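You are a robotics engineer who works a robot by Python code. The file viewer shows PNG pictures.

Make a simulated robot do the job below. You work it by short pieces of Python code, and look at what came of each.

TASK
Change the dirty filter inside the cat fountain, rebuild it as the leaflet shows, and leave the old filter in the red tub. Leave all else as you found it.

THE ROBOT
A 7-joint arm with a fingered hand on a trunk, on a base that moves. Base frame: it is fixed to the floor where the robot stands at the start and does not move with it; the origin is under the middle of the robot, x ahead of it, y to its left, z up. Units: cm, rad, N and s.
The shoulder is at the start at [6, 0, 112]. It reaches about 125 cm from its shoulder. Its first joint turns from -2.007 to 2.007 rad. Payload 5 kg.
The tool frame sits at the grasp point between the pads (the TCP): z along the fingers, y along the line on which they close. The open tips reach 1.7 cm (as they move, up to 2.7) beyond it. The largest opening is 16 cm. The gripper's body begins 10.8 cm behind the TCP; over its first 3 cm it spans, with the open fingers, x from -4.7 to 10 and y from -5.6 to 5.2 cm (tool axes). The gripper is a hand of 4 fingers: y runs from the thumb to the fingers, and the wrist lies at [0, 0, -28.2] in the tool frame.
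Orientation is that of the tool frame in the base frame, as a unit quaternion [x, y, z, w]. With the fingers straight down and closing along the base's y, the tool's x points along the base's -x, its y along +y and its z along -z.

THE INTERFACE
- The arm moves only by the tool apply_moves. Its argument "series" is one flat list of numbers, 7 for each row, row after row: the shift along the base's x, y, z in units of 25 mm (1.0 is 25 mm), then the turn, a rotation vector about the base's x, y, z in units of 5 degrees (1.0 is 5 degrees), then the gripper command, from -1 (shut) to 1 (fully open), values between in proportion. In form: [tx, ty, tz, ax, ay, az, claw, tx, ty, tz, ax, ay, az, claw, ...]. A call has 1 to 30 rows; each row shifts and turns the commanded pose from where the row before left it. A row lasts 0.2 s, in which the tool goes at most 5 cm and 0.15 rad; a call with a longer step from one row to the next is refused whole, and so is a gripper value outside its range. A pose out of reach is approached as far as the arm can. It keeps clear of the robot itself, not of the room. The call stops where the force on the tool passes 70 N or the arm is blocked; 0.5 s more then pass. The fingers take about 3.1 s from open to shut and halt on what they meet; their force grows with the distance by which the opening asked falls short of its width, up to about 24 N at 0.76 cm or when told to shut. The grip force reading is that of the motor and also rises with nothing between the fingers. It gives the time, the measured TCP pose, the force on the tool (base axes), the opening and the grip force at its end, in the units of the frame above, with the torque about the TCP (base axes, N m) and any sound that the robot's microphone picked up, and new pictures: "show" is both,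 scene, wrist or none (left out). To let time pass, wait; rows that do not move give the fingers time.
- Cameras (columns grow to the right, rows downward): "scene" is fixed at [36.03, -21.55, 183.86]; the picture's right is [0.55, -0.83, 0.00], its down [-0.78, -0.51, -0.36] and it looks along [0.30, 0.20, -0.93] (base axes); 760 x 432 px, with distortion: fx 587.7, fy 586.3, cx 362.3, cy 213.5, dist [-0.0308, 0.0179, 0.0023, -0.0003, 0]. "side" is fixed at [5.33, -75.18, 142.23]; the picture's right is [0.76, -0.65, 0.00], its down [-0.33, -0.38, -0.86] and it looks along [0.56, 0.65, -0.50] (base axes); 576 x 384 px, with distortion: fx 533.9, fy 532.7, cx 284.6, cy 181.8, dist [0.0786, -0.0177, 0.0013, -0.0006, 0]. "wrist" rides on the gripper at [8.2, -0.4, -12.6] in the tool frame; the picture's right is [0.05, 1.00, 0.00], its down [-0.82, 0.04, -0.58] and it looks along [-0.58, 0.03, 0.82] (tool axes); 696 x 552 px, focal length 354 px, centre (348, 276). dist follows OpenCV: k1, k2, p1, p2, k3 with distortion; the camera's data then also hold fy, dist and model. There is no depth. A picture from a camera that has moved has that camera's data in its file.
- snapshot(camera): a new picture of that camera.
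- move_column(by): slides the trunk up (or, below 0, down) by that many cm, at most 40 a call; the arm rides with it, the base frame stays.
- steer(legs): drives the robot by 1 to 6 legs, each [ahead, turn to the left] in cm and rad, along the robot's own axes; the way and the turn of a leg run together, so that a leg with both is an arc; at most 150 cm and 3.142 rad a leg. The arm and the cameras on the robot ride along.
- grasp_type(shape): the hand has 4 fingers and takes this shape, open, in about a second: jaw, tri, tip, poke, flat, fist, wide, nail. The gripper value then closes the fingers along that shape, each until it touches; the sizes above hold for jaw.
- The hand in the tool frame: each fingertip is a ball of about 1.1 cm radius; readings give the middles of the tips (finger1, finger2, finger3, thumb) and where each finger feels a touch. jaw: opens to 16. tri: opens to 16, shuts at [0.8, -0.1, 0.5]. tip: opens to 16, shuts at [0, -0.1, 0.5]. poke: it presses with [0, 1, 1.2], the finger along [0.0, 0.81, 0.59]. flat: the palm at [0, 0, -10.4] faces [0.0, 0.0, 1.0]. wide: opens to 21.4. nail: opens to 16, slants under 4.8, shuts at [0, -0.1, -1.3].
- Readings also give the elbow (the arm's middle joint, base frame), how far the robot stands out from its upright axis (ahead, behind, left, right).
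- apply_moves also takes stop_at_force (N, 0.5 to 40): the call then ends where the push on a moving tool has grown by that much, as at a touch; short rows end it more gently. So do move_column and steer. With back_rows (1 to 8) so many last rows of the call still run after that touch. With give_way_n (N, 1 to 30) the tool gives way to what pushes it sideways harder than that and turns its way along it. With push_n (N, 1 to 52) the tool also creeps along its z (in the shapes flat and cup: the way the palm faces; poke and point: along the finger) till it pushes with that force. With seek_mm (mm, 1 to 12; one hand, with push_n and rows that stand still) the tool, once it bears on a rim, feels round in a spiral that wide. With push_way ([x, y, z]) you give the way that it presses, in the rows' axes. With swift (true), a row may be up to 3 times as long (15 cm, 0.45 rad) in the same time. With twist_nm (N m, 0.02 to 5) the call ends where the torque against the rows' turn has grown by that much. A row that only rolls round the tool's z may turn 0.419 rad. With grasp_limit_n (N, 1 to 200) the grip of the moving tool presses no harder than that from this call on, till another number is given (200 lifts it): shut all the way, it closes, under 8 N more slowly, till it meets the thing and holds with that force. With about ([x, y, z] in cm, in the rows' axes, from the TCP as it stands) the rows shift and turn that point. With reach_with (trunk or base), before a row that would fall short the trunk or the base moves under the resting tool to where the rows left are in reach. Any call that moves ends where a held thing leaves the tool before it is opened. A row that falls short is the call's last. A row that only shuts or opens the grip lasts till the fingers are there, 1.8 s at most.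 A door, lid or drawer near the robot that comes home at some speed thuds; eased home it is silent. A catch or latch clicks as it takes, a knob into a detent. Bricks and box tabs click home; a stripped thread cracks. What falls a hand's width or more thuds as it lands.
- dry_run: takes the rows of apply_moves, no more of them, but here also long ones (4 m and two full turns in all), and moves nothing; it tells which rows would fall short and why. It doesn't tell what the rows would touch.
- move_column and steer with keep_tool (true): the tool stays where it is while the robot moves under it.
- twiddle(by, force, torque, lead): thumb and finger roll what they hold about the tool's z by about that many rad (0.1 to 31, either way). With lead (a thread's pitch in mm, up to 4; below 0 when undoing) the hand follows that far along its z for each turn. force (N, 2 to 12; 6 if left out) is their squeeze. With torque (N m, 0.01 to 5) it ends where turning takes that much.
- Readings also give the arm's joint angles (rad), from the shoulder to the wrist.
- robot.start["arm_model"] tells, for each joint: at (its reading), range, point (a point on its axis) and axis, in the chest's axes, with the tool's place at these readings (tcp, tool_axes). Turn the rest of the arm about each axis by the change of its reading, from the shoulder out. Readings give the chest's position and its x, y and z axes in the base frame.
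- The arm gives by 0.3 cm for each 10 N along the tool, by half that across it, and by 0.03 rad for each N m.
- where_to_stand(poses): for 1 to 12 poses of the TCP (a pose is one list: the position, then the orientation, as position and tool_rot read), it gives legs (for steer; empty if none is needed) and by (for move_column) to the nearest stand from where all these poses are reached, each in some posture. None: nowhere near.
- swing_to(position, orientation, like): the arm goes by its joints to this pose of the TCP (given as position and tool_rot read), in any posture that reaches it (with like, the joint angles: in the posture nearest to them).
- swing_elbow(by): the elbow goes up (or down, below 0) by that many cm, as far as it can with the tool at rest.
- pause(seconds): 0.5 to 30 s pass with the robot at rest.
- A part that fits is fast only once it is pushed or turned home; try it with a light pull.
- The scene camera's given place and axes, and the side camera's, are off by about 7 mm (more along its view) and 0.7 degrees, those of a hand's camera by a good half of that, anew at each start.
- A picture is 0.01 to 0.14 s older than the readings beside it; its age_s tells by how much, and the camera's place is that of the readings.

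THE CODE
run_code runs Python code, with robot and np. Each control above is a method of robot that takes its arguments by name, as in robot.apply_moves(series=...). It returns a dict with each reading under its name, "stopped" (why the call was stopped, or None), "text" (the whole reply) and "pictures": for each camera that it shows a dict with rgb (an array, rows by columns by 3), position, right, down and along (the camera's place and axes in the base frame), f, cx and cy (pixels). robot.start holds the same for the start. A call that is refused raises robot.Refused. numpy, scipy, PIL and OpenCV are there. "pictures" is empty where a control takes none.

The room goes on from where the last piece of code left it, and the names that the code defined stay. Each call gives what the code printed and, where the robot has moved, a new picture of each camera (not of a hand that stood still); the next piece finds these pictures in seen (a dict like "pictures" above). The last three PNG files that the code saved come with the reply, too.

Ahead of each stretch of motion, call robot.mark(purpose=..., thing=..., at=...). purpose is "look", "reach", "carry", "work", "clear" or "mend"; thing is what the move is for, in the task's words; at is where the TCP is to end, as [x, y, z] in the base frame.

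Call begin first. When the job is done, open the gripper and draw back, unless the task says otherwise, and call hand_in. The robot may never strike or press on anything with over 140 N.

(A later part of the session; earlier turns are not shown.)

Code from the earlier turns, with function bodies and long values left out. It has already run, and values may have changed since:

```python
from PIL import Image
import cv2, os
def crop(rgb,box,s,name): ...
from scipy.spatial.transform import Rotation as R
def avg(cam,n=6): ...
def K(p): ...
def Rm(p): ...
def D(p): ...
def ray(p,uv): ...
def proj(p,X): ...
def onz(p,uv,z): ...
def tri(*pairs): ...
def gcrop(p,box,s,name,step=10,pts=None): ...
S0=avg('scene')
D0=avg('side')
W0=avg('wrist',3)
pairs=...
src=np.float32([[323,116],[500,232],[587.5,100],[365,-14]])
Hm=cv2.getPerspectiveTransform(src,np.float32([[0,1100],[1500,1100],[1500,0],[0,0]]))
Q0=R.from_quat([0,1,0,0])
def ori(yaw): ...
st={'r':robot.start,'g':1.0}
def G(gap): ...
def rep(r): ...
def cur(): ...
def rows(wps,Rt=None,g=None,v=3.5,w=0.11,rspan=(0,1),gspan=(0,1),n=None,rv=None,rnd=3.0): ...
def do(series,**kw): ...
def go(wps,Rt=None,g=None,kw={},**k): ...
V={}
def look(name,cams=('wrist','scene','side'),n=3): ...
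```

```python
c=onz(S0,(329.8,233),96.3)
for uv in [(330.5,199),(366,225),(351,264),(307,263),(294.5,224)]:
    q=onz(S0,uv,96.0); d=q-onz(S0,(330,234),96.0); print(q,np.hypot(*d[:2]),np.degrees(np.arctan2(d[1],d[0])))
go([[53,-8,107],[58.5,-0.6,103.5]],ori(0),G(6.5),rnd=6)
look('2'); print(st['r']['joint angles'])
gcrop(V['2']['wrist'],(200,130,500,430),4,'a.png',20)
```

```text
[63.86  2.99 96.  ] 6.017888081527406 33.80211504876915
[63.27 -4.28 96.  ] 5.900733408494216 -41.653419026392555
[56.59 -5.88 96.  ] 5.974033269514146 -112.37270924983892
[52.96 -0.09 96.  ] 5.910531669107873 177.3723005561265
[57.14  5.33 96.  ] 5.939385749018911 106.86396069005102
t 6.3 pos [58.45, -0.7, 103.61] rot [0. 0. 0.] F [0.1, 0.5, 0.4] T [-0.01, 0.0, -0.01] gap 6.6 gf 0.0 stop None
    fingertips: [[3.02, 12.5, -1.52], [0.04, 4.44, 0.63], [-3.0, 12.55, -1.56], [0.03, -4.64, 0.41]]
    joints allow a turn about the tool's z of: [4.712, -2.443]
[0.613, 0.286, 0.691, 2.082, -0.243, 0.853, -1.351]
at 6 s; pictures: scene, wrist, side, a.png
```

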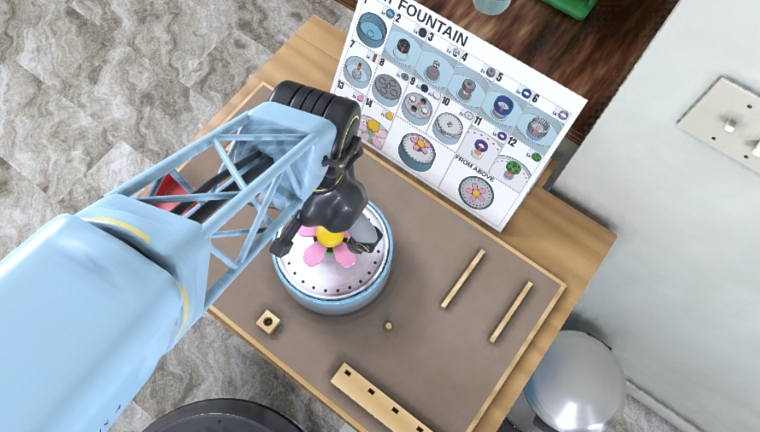

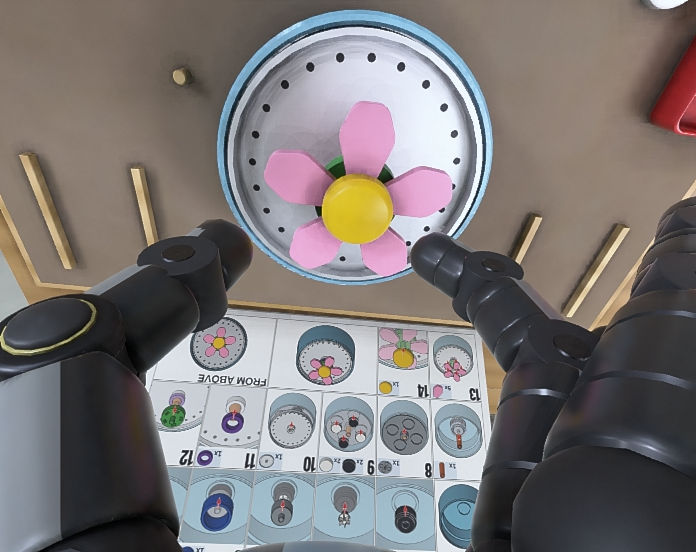

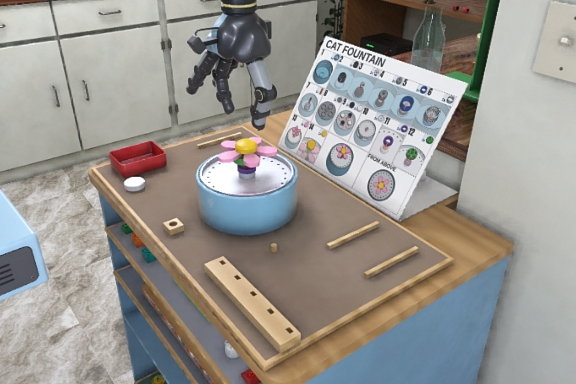

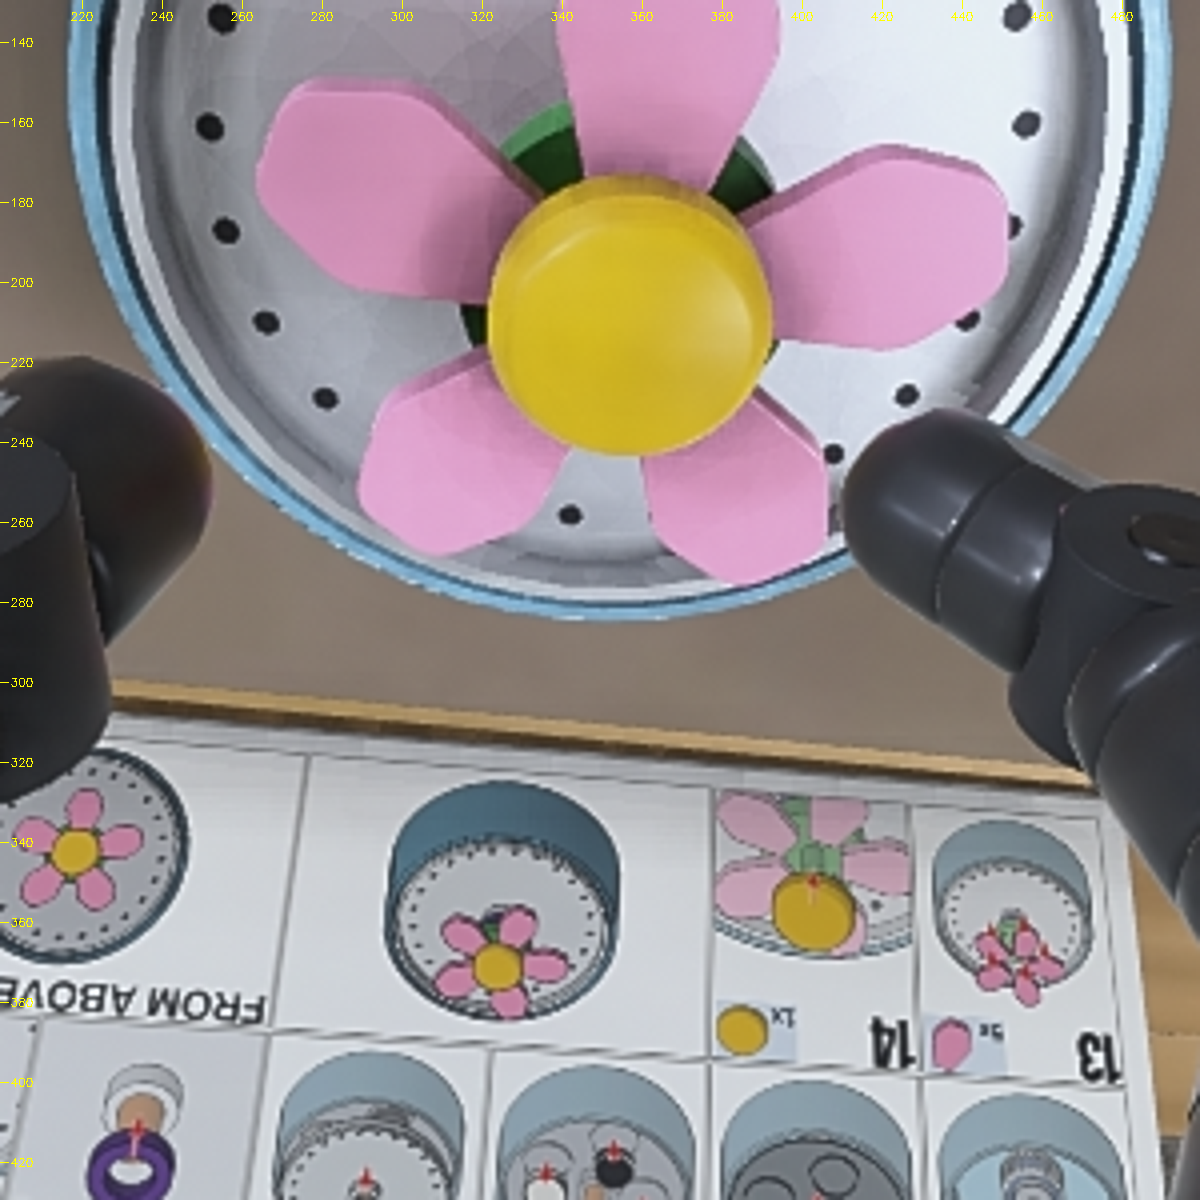

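```python
W2=avg('wrist',8); V['2']['wrist']=W2
im=Image.fromarray(W2['rgb']).crop((150,310,490,552)).rotate(180); im.resize((im.width*5,im.height*5),Image.LANCZOS).save('a.png')
gcrop(V['1']['wrist'],(240,0,696,220),3.5,'b.png',20)
gcrop(V['2']['side'],(180,60,300,200),8,'c.png',10)
for k in '012':
    w=V[k]['wrist']; r=V[k]['r']; Rr=R.from_quat(r['tool_rot']).as_matrix()
    print(Rr.T@(w['position']-r['position']), (Rm(w)@Rr).round(4).tolist(), w['position'], w['f'])
```

```text
[  8.29  -0.35 -12.49] [[0.053, 0.9986, -0.0006], [-0.8152, 0.0429, -0.5777], [-0.5768, 0.031, 0.8163]] [ 40.64 -53.24 112.25] 354.4
[  8.25  -0.43 -12.54] [[0.0516, 0.9987, -0.001], [-0.8158, 0.0416, -0.5768], [-0.576, 0.0306, 0.8168]] [ 39.72 -26.46 119.52] 354.4
[  8.18  -0.35 -12.57] [[0.0522, 0.9986, 0.0009], [-0.8166, 0.0432, -0.5757], [-0.575, 0.0294, 0.8177]] [ 50.27  -1.05 116.18] 354.4
at 6 s; pictures: a.png, b.png, c.png
```

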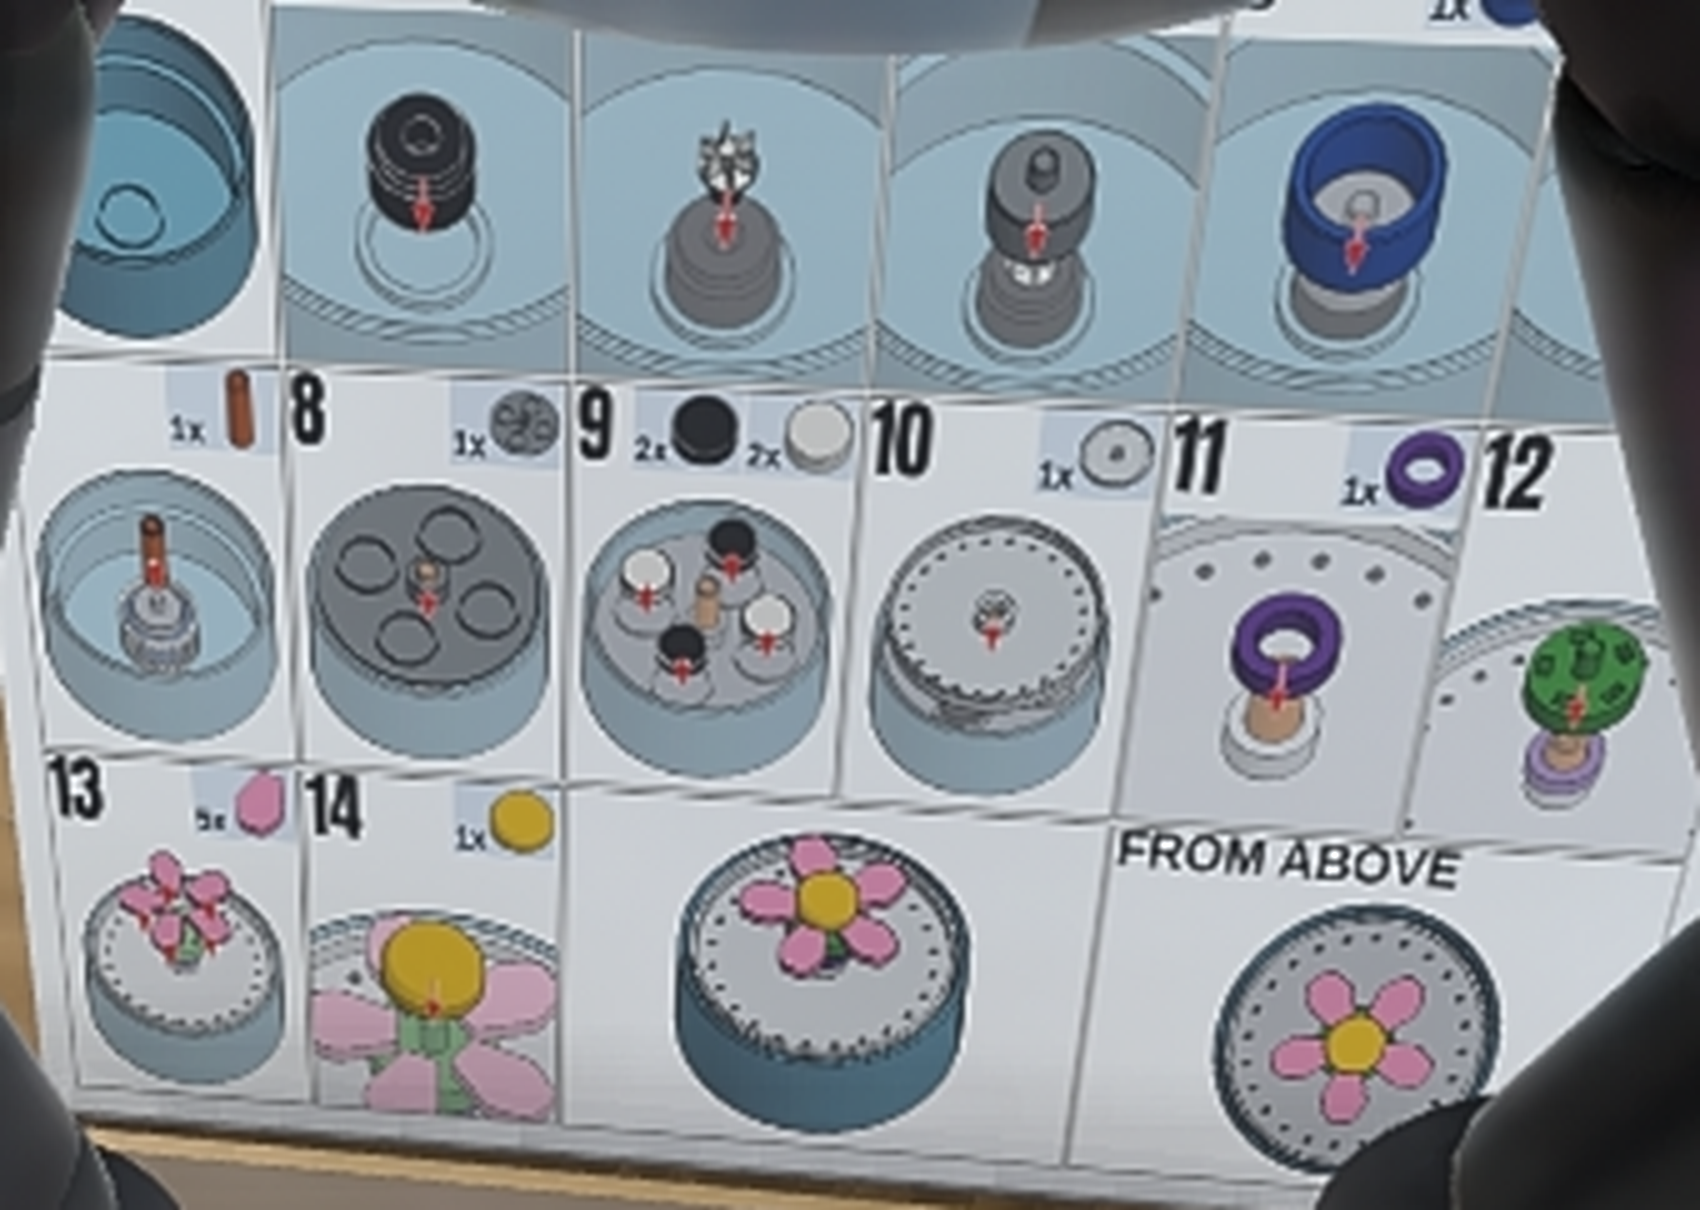

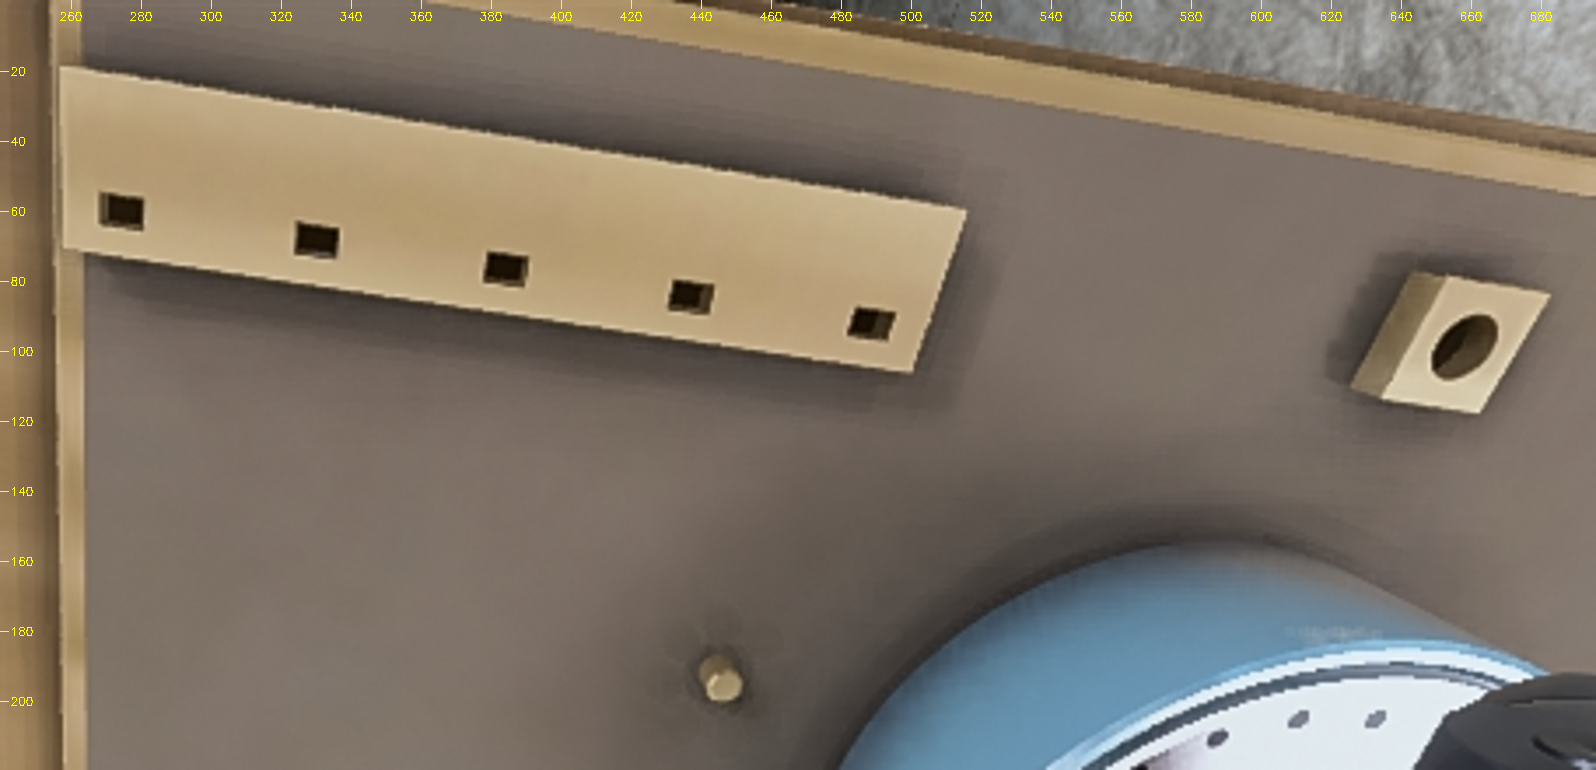

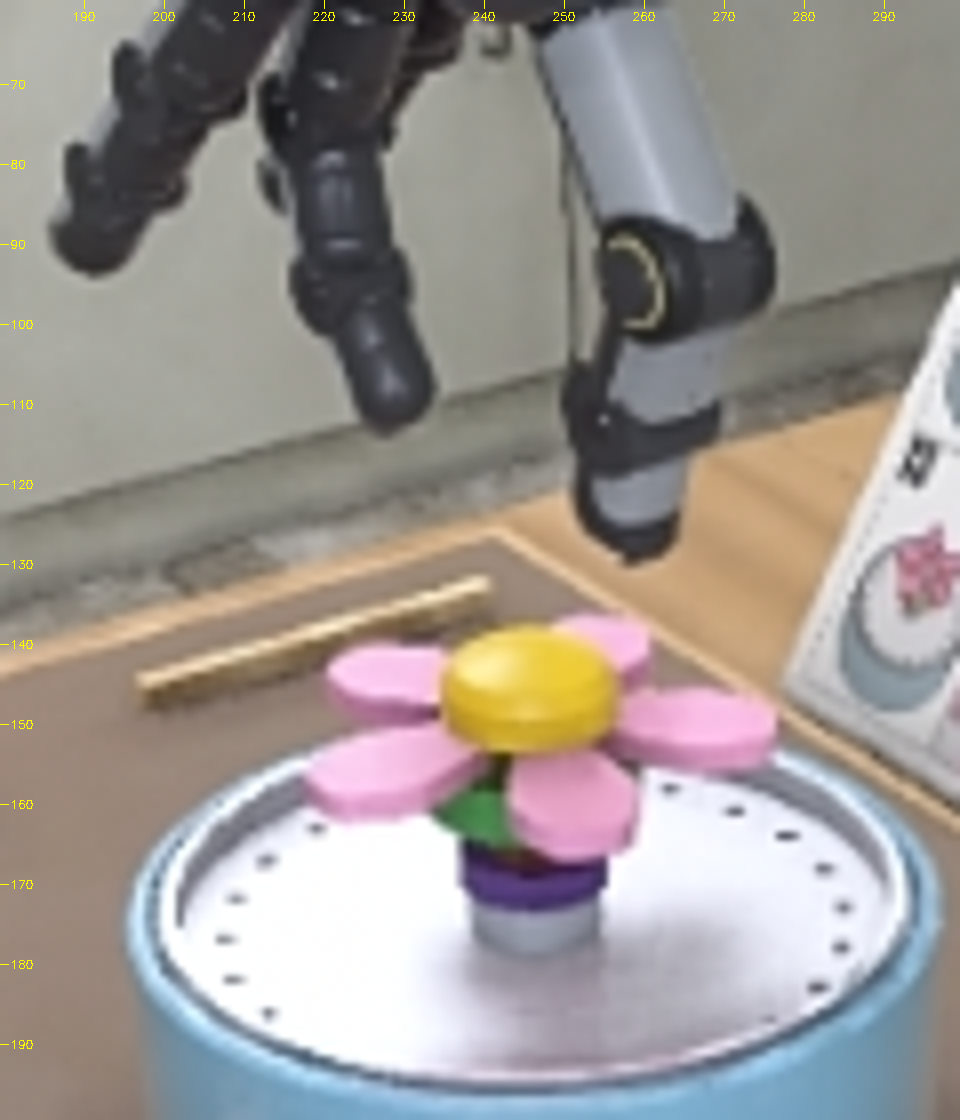

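```python
from scipy.optimize import least_squares
from scipy import ndimage as ni
def blob(p,uv,r=4,it=3):
    g=p['rgb'].astype(float).mean(2); u,v=uv
    for _ in range(it):
        x0,y0=int(round(u)),int(round(v)); 
        if x0-r<0 or y0-r<0 or x0+r>=g.shape[1] or y0+r>=g.shape[0]: return None,0
        s=g[y0-r:y0+r+1,x0-r:x0+r+1]; bg=np.percentile(s,60); mn=s.min()
        w=np.clip((bg-s)/(bg-mn+1e-6)-.25,0,.5); yy,xx=np.mgrid[-r:r+1,-r:r+1]
        if w.sum()==0: return None,0
        u=x0+(w*xx).sum()/w.sum(); v=y0+(w*yy).sum()/w.sum()
    return np.array([u,v]),bg-mn
def holes(p,box,sig,thr):
    g=p['rgb'].astype(float).mean(2); d=ni.gaussian_filter(g,sig*1.8)-ni.gaussian_filter(g,sig)
    m=(d==ni.maximum_filter(d,5))&(d>thr); ys,xs=np.nonzero(m)
    return [(x,y) for x,y in zip(xs,ys) if box[0]<x<box[2] and box[1]<y<box[3]]
hs=[(315,206),(305,212),(290,229),(286.5,240),(286,251),(288.5,263),(294,273),(302.5,281),(313,287),(325,290),(337.5,290),(349.5,287),(360,281),(368.5,272),(374.5,262),(378,251),(377.5,239.5),(374,228.5),(368,219),(360,211.5),(349.5,206)]
hs=[blob(S0,h,3)[0] for h in hs]
X=np.array([onz(S0,h,90.3) for h in hs]); c=least_squares(lambda q:np.hypot(X[:,0]-q[0],X[:,1]-q[1])-q[2],[59,0,8]).x; print(c)
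print(np.degrees(np.arctan2(X[:,1]-c[1],X[:,0]-c[0])))
gcrop(W2,(200,0,500,300),4,'a.png',20,proj(W2,X))
gcrop(V['1']['wrist'],(460,150,696,350),5,'b.png',20,proj(V['1']['wrist'],X))
gcrop(D0,(185,120,310,240),9,'c.png',10,proj(D0,X))
```

```text
[58.89 -0.33  7.79]
[  56.08   71.52  101.71  116.85  132.1   147.19  161.94  176.65 -168.32
 -153.43 -138.34 -123.98 -109.05  -94.26  -79.3   -64.44  -49.62  -34.64
  -19.64   -4.61   10.57]
at 6 s; pictures: a.png, b.png, c.png
```

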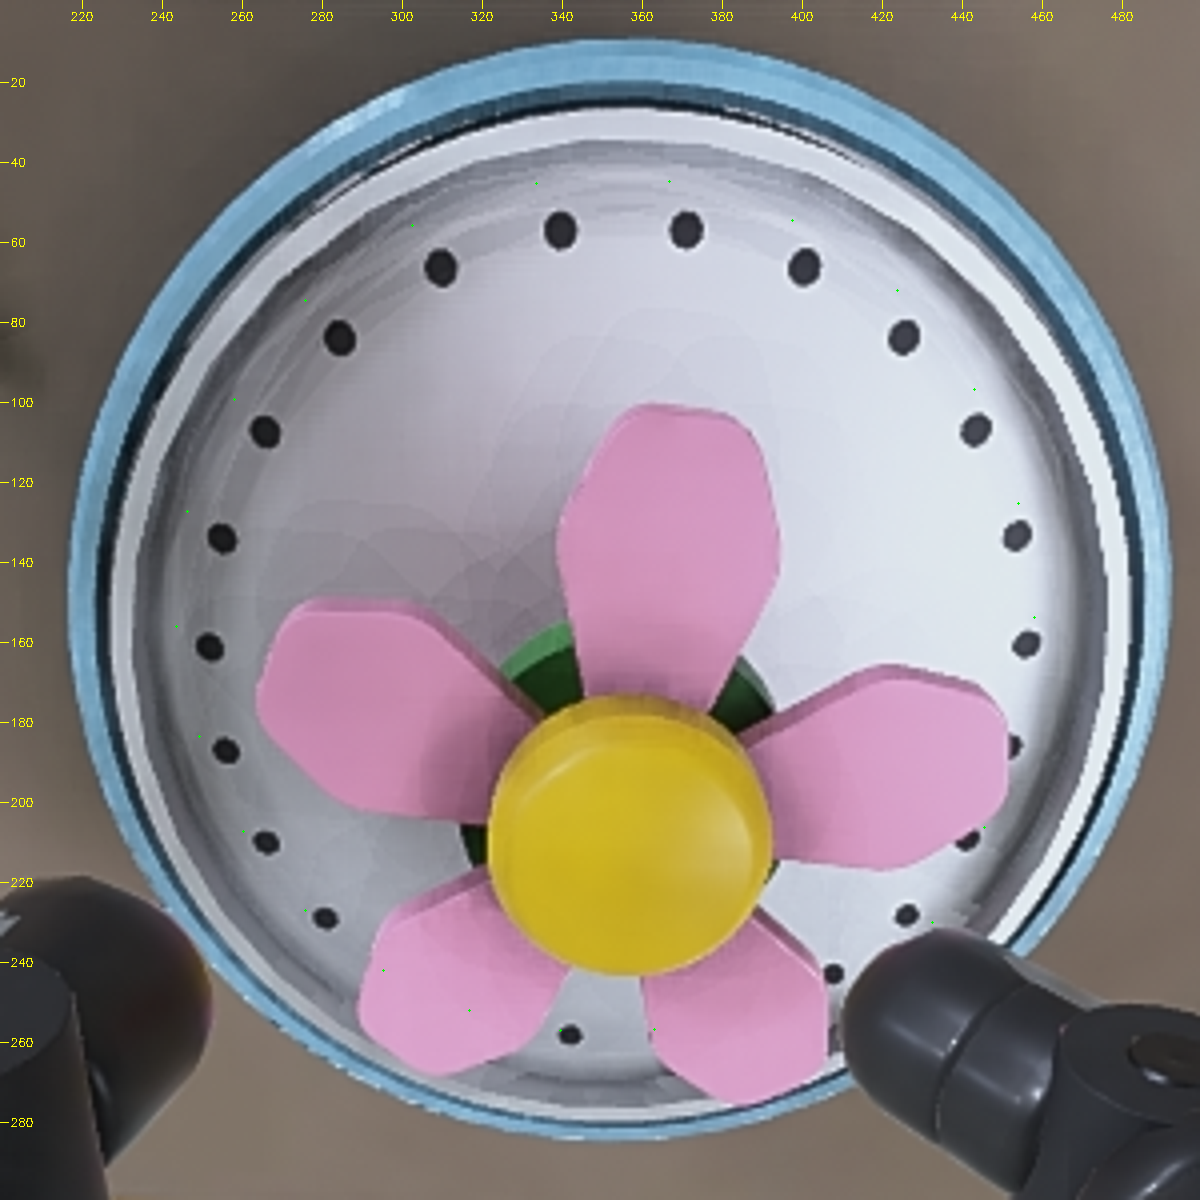

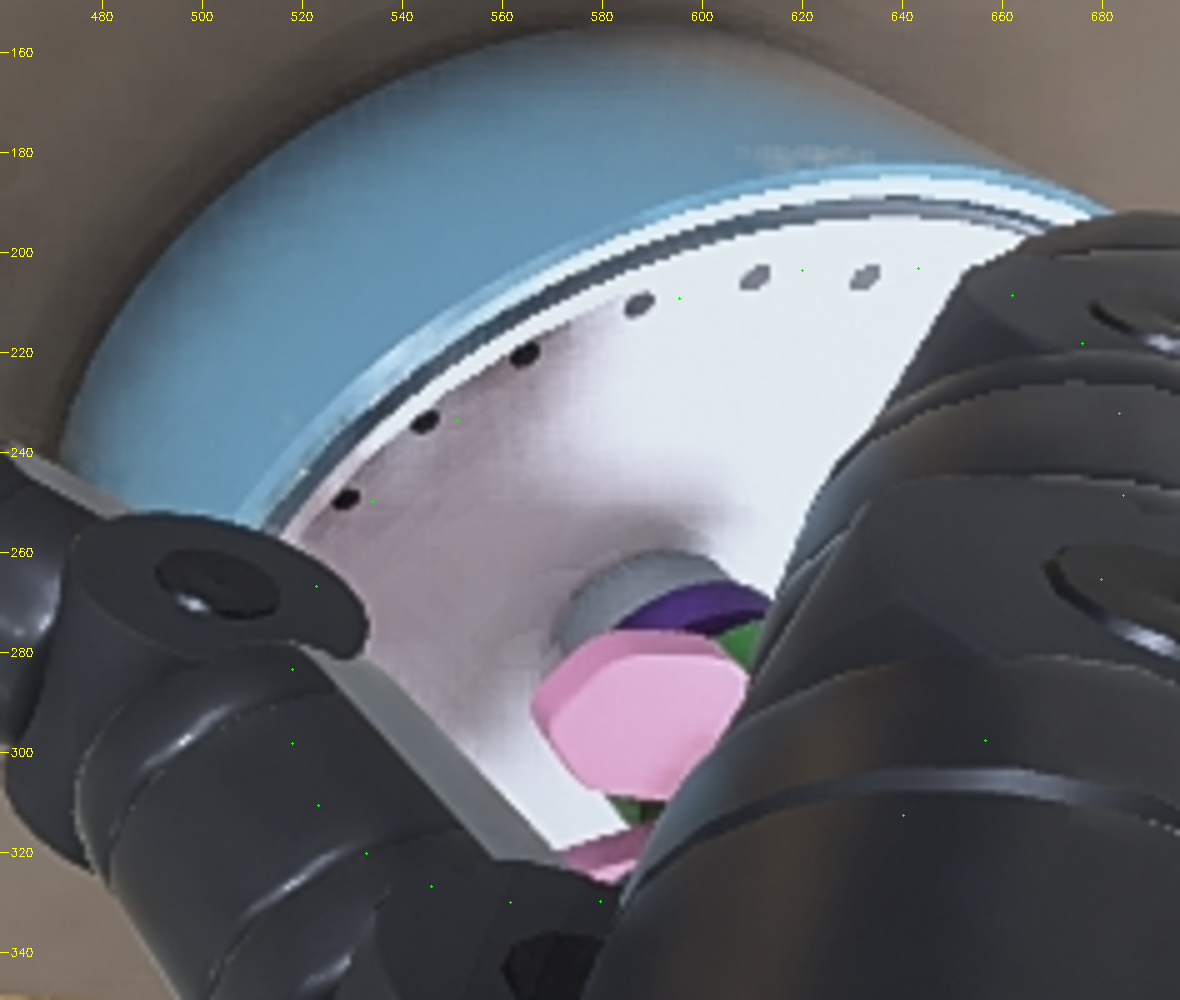

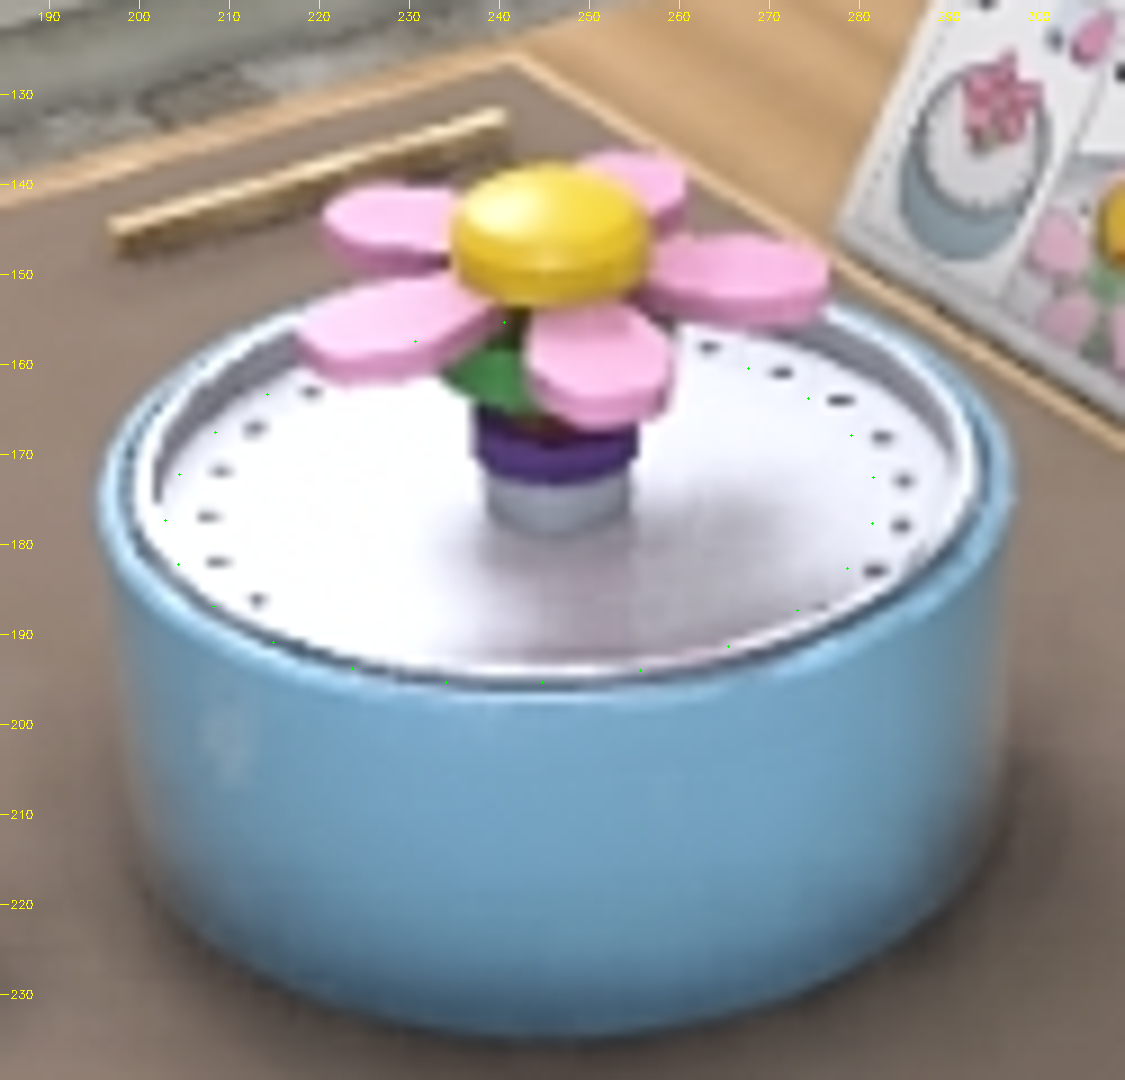

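```python
def edges(p,c,rad,a0,a1,n=12,w=4,sign=0,ch=None):
    g=p['rgb'].astype(float); out=[]
    for a in np.radians(np.linspace(a0,a1,n)):
        d=np.array([np.cos(a),np.sin(a)]); s=np.arange(rad-w,rad+w,.1); q=np.array(c)+s[:,None]*d
        v=np.stack([ni.map_coordinates(g[...,k],[q[:,1],q[:,0]],order=1) for k in range(3)],1)
        v=ni.gaussian_filter1d(v,5,axis=0,order=1); m=np.linalg.norm(v,axis=1) if sign==0 else sign*v.sum(1)
        out.append(q[np.argmax(m)])
    return np.array(out)
W1=V['1']['wrist']
E={('2','wrist',1):edges(W2,(434,256),24,110,280,sign=1),('2','wrist',3):edges(W2,(221,250),31,-100,30,sign=1),
   ('1','wrist',1):edges(W1,(443,257),24,110,280,w=6,sign=1),('1','wrist',3):edges(W1,(210,250),31,-100,30,w=6,sign=1),
   ('2','side',1):edges(V['2']['side'],(228,108),5.6,0,150,7,w=2.5,sign=1),('2','side',3):edges(V['2']['side'],(258,123),6.5,20,160,7,w=2.5,sign=1),('2','side',0):edges(V['2']['side'],(191.3,88.5),5.4,40,200,7,w=2.5,sign=1)}
gcrop(W2,(180,200,480,310),5,'a.png',20,np.r_[E['2','wrist',1],E['2','wrist',3]])
gcrop(W1,(160,200,480,310),5,'b.png',20,np.r_[E['1','wrist',1],E['1','wrist',3]])
def multi(items,name,s=8,h=16):
    ims=[]
    for p,uv in items:
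        x,y=int(round(uv[0])),int(round(uv[1])); gcrop(p,(x-h,y-h,x+h,y+h),s,'tmp.png',10,[uv]); ims.append(np.array(Image.open('tmp.png')))
    while len(ims)%6: ims.append(ims[0]*0)
    Image.fromarray(np.vstack([np.hstack(ims[i:i+6]) for i in range(0,len(ims),6)])).save(name); os.remove('tmp.png')
OB=[('peg','0','scene',(388.2,325.2)),('peg','0','side',(273.2,243.8)),('peg','1','wrist',(446.3,195)),('peg','2','wrist',(179,76)),
('block','0','scene',(267.5,321.2)),('block','0','side',(172.7,223.3)),('block','1','wrist',(658.3,98.8)),
('C0','0','scene',(442.5,307)),('C0','0','side',(326.7,244.2)),('C0','1','wrist',(383,252)),('C0','2','wrist',(137,168)),
('C1','0','scene',(483.3,249.3)),('C1','0','side',(377.8,221.3)),('C1','1','wrist',(367,329.5)),
('D0','0','scene',(491.3,341.3)),('D0','1','wrist',(302,244)),('D0','2','wrist',(26,155)),
('D1','0','scene',(530.8,281.5)),('D1','1','wrist',(297.5,323.5)),('D1','2','wrist',(69,268.5)),
('A0','0','scene',(226.3,150)),('A0','2','wrist',(623,226)),('A0','0','side',(197.2,144.5)),
('A1','0','scene',(269.3,104)),('A1','2','wrist',(572,317)),('A1','0','side',(240.5,132.3)),
('B0','0','scene',(265,177.8)),('B0','2','wrist',(537,216))]
multi([(V[v][c],uv) for n,v,c,uv in OB],'c.png')
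```

```text
at 6 s; pictures: a.png, b.png, c.png
```

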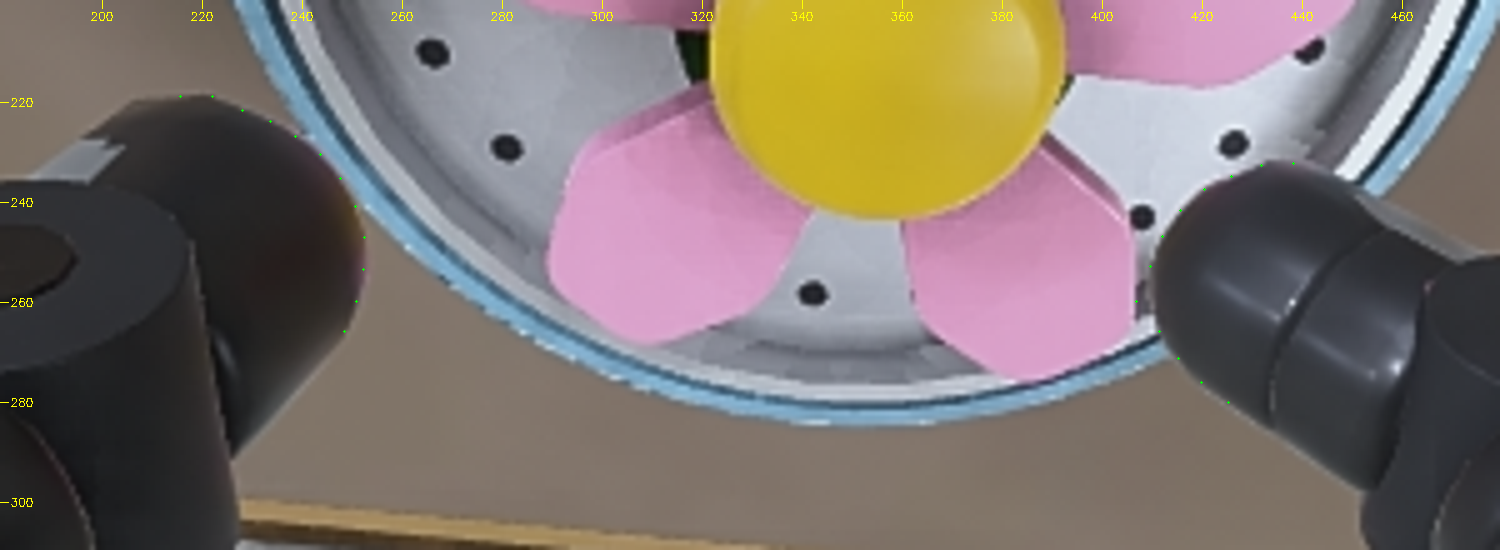

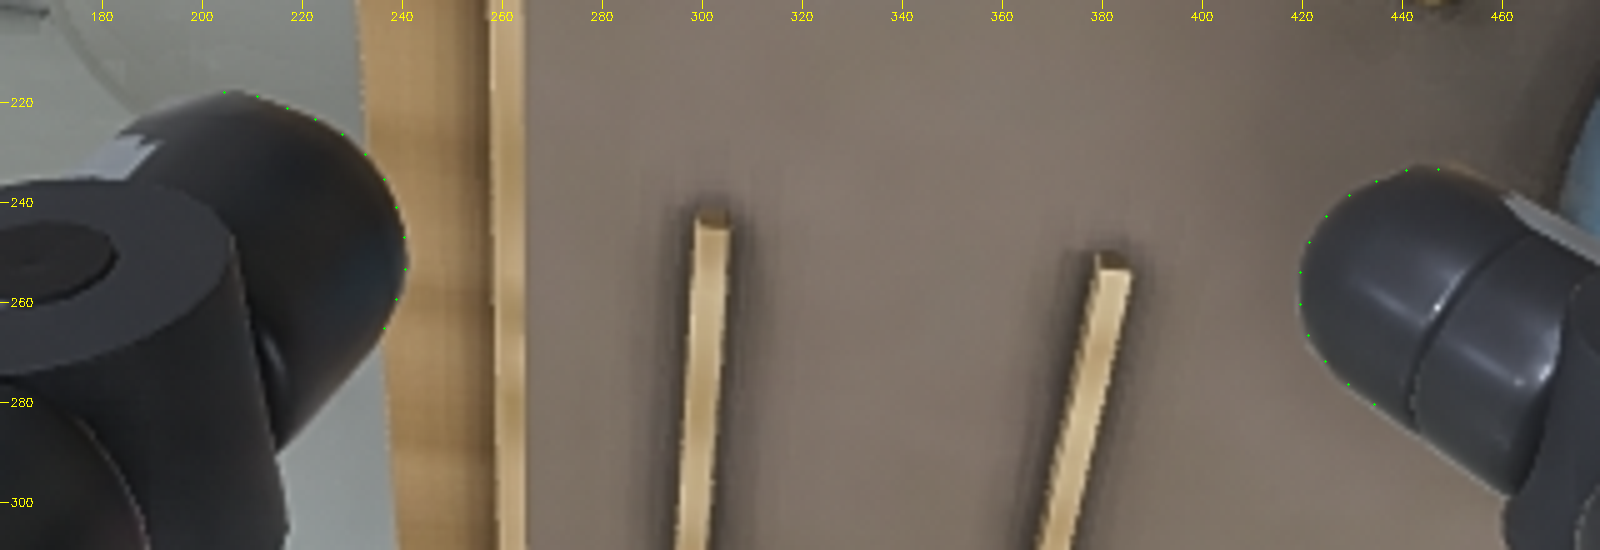

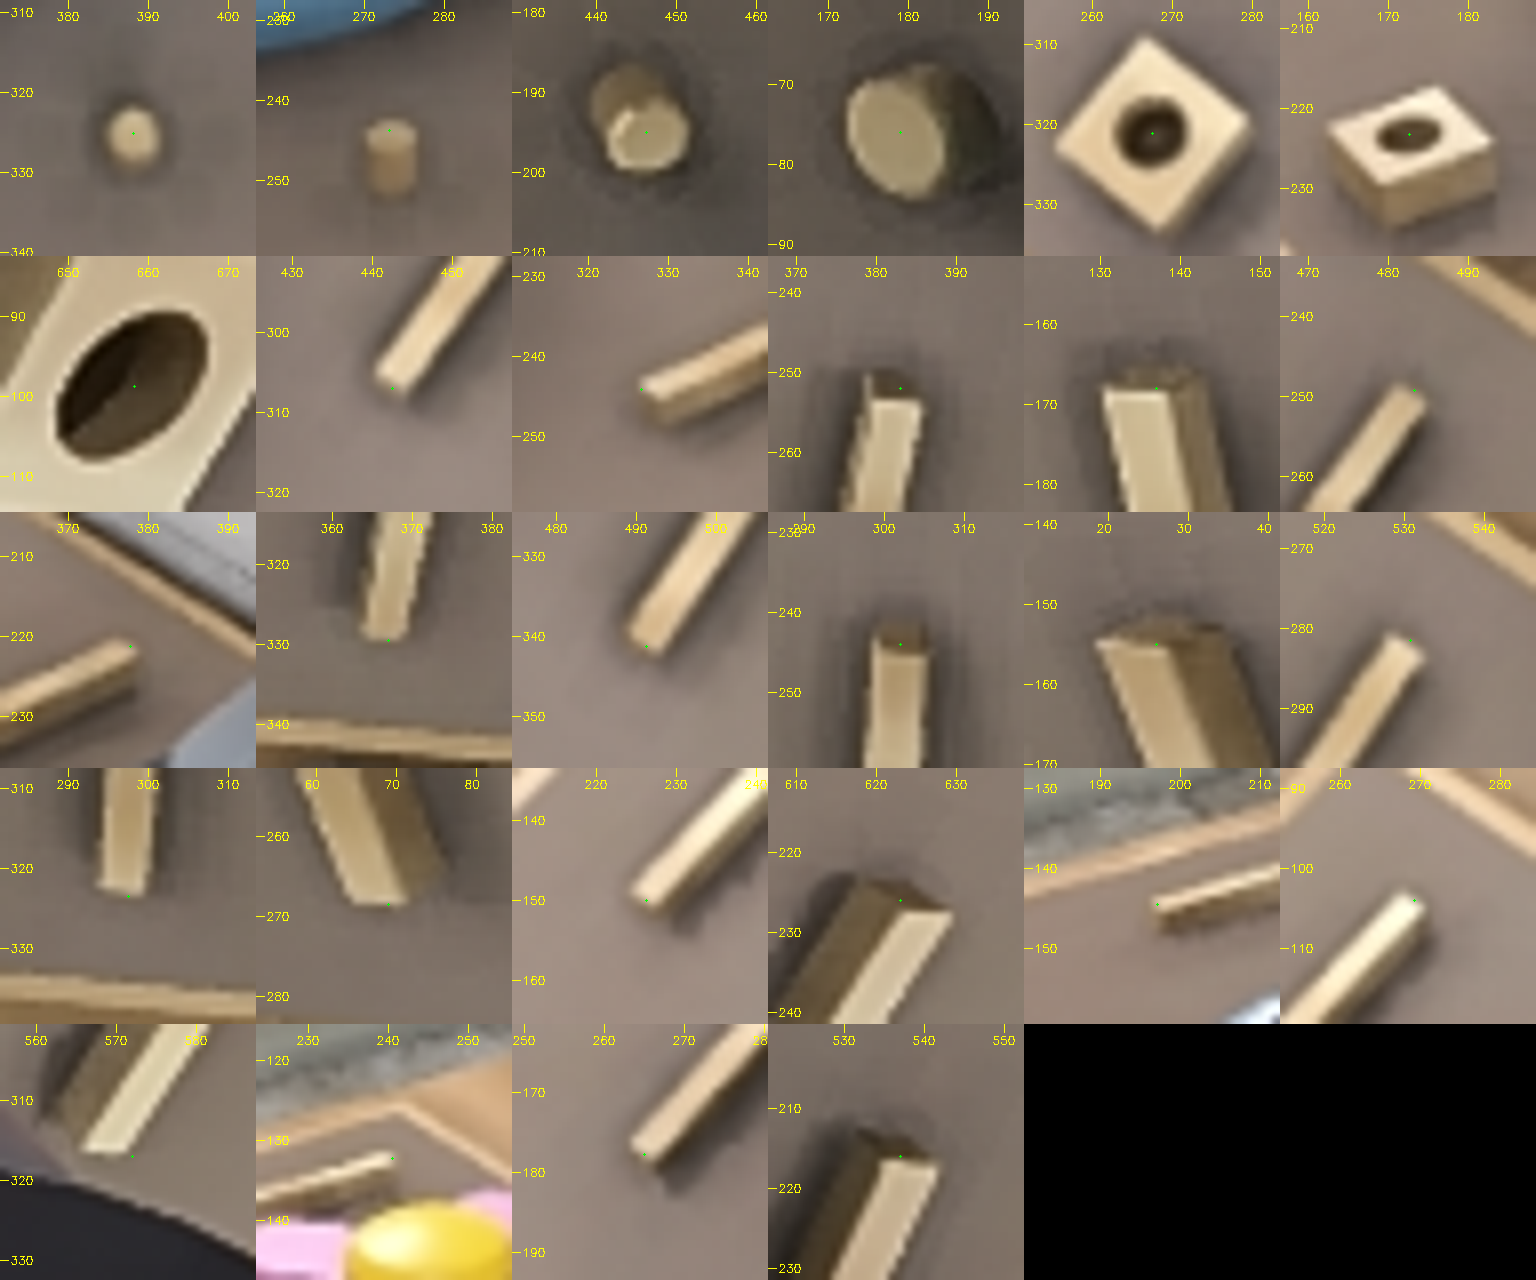

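```python
OB=[('peg','0','scene',(388.2,325.3)),('peg','0','side',(273.3,244.4)),('peg','1','wrist',(446.4,195.3)),('peg','2','wrist',(178.4,75.9)),
('block','0','scene',(267.4,321.1)),('block','0','side',(172.6,223.2)),('block','1','wrist',(658.0,98.7)),
('C0','0','scene',(442.1,306.8)),('C0','0','side',(327.3,244.2)),('C0','1','wrist',(382.7,253.5)),('C0','2','wrist',(134.5,168.3)),
('C1','0','scene',(483.2,249.6)),('C1','0','side',(377.6,221.3)),('C1','1','wrist',(366.4,329.4)),
('D0','0','scene',(490.7,341.2)),('D0','1','wrist',(302,245.1)),('D0','2','wrist',(23,154.9)),
('D1','0','scene',(530.7,282.1)),('D1','1','wrist',(296.6,322.9)),('D1','2','wrist',(68.2,268.4)),
('A0','0','scene',(225.7,150)),('A0','2','wrist',(626.3,227.4)),('A0','0','side',(197.1,144.4)),
('A1','0','scene',(269.3,103.9)),('A1','2','wrist',(568.5,316.5)),('A1','0','side',(240.2,132.0)),
('B0','0','scene',(264.5,177.5)),('B0','2','wrist',(538.2,216.8))]
for i,uv in zip([4,3,2,1,0],[(274.6,60.0),(330.3,68.3),(384.4,76.5),(437.2,84.6),(488.7,92.3)]): OB.append((('rack',i),'1','wrist',uv))
for i,uv in enumerate([(347.5,372.5),(371,391),(395,410),(419.5,429)]):
    b=blob(S0,uv,5)[0]
    if b is not None: OB.append((('rack',i),'0','scene',b))
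for i,uv in enumerate([(222,261.7),(237,276.6),(252.7,293),(270,310.5),(289,329.7)]): OB.append((('rack',i),'0','side',blob(D0,uv,5)[0]))
def lidk(a): return int(round((a+4)/15))%24
for h,x in zip(hs,X): OB.append((('lid',lidk(np.degrees(np.arctan2(x[1]-c[1],x[0]-c[0])))),'0','scene',h))
def addlid(v,cam,uvs,r):
    p=V[v][cam]; Q=np.array([onz(p,u,89.8) for u in uvs])
    for u,q in zip(uvs,Q):
        OB.append((('lid',lidk(np.degrees(np.arctan2(q[1]+.35,q[0]-59.2)))),v,cam,blob(p,u,r)[0]))
addlid('2','wrist',[(340,57),(371,57),(401,66),(425,84),(443,107),(454,133),(456,160),(426,228),(342,258),(281,229),(266,210),(256,187),(252,161),(255,134),(266,107),(285,84),(310,66)],7)
addlid('1','wrist',[(529,249),(544.5,234),(587.5,210),(610.5,205),(632.5,205)],4)
addlid('0','side',[(219,163),(213,167),(209,172),(207.7,177),(208.7,182),(213,186),(263.3,158),(271.3,161),(278,164),(282.5,168),(285,173),(284.7,178)],2)
E['2','wrist',1]=np.delete(E['2','wrist',1],[3,4,5,6],0)
CAM0=np.array([8.22,-0.38,-12.56]); RC0=R.from_matrix(np.array([[0.0523,0.9986,-0.0002],[-0.8159,0.0426,-0.5767],[-0.5759,0.0303,0.8169]])).as_matrix()
def toolpose(v):
    # mean of the TCP reading and of the pose that the camera's data imply
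    r=V[v]['r']; w=V[v]['wrist']; R1=R.from_quat(r['tool_rot']); R2=R.from_matrix(Rm(w).T@RC0)
    Rt=R.concatenate([R1,R2]).mean().as_matrix()
    return (np.array(r['position'])+w['position']-Rt@CAM0)/2,Rt
def camof(v,cam,q):
    p=dict(V[v][cam])
    if cam=='wrist':
        t,Rt=toolpose(v); e=q.get('v'+v,np.zeros(6)); Rt=R.from_rotvec(e[3:]).as_matrix()@Rt; t=t+e[:3]
        M=(Rt@R.from_rotvec(q['wrist'][3:]).as_matrix()@RC0.T).T; p['position']=t+Rt@(CAM0+q['wrist'][:3])
    else:
        M=R.from_matrix(Rm(p)).as_matrix()@R.from_rotvec(q[cam][3:]).as_matrix(); p['position']=p['position']+q[cam][:3]
    p['right'],p['down'],p['along']=M; return p
def point(n,q):
    if n[0]=='lid':
        l=q['lid']; a=l[4]+n[1]*np.pi/12; return np.array([l[0]+l[3]*np.cos(a),l[1]+l[3]*np.sin(a),l[2]])
    if n[0]=='rack':
        l=q['rack']; return np.array([l[0]+n[1]*l[3]*np.sin(l[4]),l[1]-n[1]*l[3]*np.cos(l[4]),l[2]])
    if n[0] in 'ABCD' and len(n)==2: return np.r_[q[n],q['railz']]
    return q[n]
Q={'wrist':np.zeros(6),'scene':np.zeros(6),'side':np.zeros(6),'lid':np.array([59,-.3,90,7.8,-.07]),'rack':np.array([43.8,-13.8,84.5,4.8,-.07]),'railz':np.array([83.]),'rad':np.array([1.1,1.1,1.1,1.25])}
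def ba(verbose=True):
    global Q
    for n,v,cam,uv in OB:
        if isinstance(n,str) and n not in Q:
            x=onz(V[v][cam],uv,84); Q[n]=x[:2] if (n[0] in 'ABCD' and len(n)==2) else x
        if cam=='wrist': Q.setdefault('v'+v,np.zeros(6))
    for (v,cam,i) in E: Q.setdefault('v'+v,np.zeros(6))
    keys=list(Q); ix=np.cumsum([0]+[len(Q[k]) for k in keys])
    un=lambda x:{k:x[ix[i]:ix[i+1]] for i,k in enumerate(keys)}
    grp={}
    for n,v,cam,uv in OB: grp.setdefault((v,cam),[]).append((n,uv))
    def f(x,show=False):
        q=un(x); o=[]
        for (v,cam),l in grp.items():
            d=proj(camof(v,cam,q),[point(n,q) for n,_ in l])-np.array([u for _,u in l]); o.append(d.ravel()/.35)
            if show: print(v,cam,len(l),'rms',np.sqrt((d**2).mean()).round(2),[(l[i][0],d[i].round(1)) for i in range(len(l)) if np.abs(d[i]).max()>1])
        for (v,cam,i),pts in E.items():
            p=camof(v,cam,q); t,Rt=toolpose(v); e=q['v'+v]; C=t+e[:3]+R.from_rotvec(e[3:]).as_matrix()@Rt@np.array(V[v]['r']['fingertips'][i])
            x_=cv2.undistortPoints(pts[:,None].astype(float),K(p),D(p))[:,0]; d=np.c_[x_,np.ones(len(x_))]@Rm(p); d/=np.linalg.norm(d,axis=1)[:,None]
            rr=np.linalg.norm(np.cross(d,C-p['position']),axis=1)-q['rad'][3 if i==3 else 1]; o.append(rr/(.15 if cam=='wrist' else .25))
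            if show: print(v,cam,i,rr)
        o+= [q['wrist']/np.r_[[.4]*3,[.007]*3],q['scene']/np.r_[[.8]*3,[.012]*3],q['side']/np.r_[[.8]*3,[.012]*3],(q['rad']-[1.1,1.1,1.1,1.25])/.06]
        o+= [q[k]/np.r_[[.04]*3,[.0012]*3] for k in keys if k[0]=='v']
        return np.concatenate(o)
    s=least_squares(f,np.concatenate([Q[k] for k in keys]),loss='soft_l1',f_scale=2,x_scale='jac'); Q=un(s.x)
    sd=un(np.sqrt(np.diag(np.linalg.pinv(s.jac.T@s.jac))))
    if verbose: f(s.x,True)
    for k in keys:
        if k[0]!='v': print(k,np.round(Q[k],4).tolist(),'+-',np.round(sd[k],3).tolist())
ba()
```

```text
0 scene 33 rms 0.5 [(('lid', 4), array([1.3, 3.2])), (('lid', 5), array([1., 1.]))]
0 side 23 rms 0.95 [(('rack', 0), array([-1. ,  1.5])), (('rack', 1), array([-1.6,  1. ])), (('rack', 2), array([-1.4,  0.8])), (('rack', 4), array([ 0.4, -1.8])), (('lid', 7), array([-0.3,  2.8])), (('lid', 12), array([ 1.1, -2.3])), (('lid', 2), array([-0.4,  3.1]))]
1 wrist 16 rms 0.25 []
2 wrist 24 rms 1.21 [(('lid', 4), array([-2.8, -7.8]))]
2 wrist 1 [0.12 0.1  0.09 0.08 0.06 0.03 0.04 0.03]
2 wrist 3 [ 0.07  0.07 -0.01 -0.01 -0.01  0.    0.02  0.03  0.05  0.04  0.04  0.06]
1 wrist 1 [-0.   -0.1  -0.16 -0.18 -0.21 -0.2  -0.17 -0.14 -0.1  -0.06  0.03  0.08]
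1 wrist 3 [ 0.1   0.05 -0.03 -0.07 -0.08 -0.1  -0.11 -0.13 -0.12 -0.1  -0.1  -0.07]
2 side 1 [ 0.09 -0.    0.    0.02  0.22 -0.03 -0.  ]
2 side 3 [ 0.04  0.19  0.17  0.23 -0.05 -0.09 -0.04]
2 side 0 [ 0.03 -0.    0.03 -0.02 -0.02  0.01 -0.22]
wrist [-0.2379, 0.5056, 0.311, -0.0058, -0.0051, -0.003] +- [0.067, 0.06, 0.102, 0.002, 0.003, 0.002]
scene [1.0621, 0.8934, -0.6931, -0.0013, -0.0029, 0.007] +- [0.358, 0.319, 0.235, 0.003, 0.004, 0.002]
side [-1.1448, 0.5345, 1.1328, 0.0149, 0.0007, 0.0023] +- [0.265, 0.245, 0.282, 0.002, 0.003, 0.002]
lid [59.9152, 0.5771, 89.015, 7.7888, -0.0746] +- [0.081, 0.072, 0.115, 0.022, 0.002]
rack [44.4649, -12.7005, 83.4004, 4.8353, -0.0797] +- [0.089, 0.085, 0.16, 0.019, 0.003]
railz [82.161] +- [0.14]
rad [1.1, 0.9982, 1.1, 1.2103] +- [0.06, 0.037, 0.06, 0.041]
peg [54.7417, -14.1101, 82.5528] +- [0.09, 0.075, 0.135]
block [44.1466, 3.6843, 82.555] +- [0.092, 0.119, 0.165]
C0 [62.8185, -20.1697] +- [0.101, 0.079]
C1 [75.7529, -21.1487] +- [0.136, 0.094]
D0 [62.1138, -30.1469] +- [0.108, 0.092]
D1 [75.0177, -31.1224] +- [0.135, 0.101]
A0 [66.5438, 30.2159] +- [0.142, 0.185]
A1 [79.3456, 29.3086] +- [0.18, 0.191]
B0 [65.8303, 20.3711] +- [0.126, 0.143]
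at 6 s; pictures: none, as the robot has not moved
```

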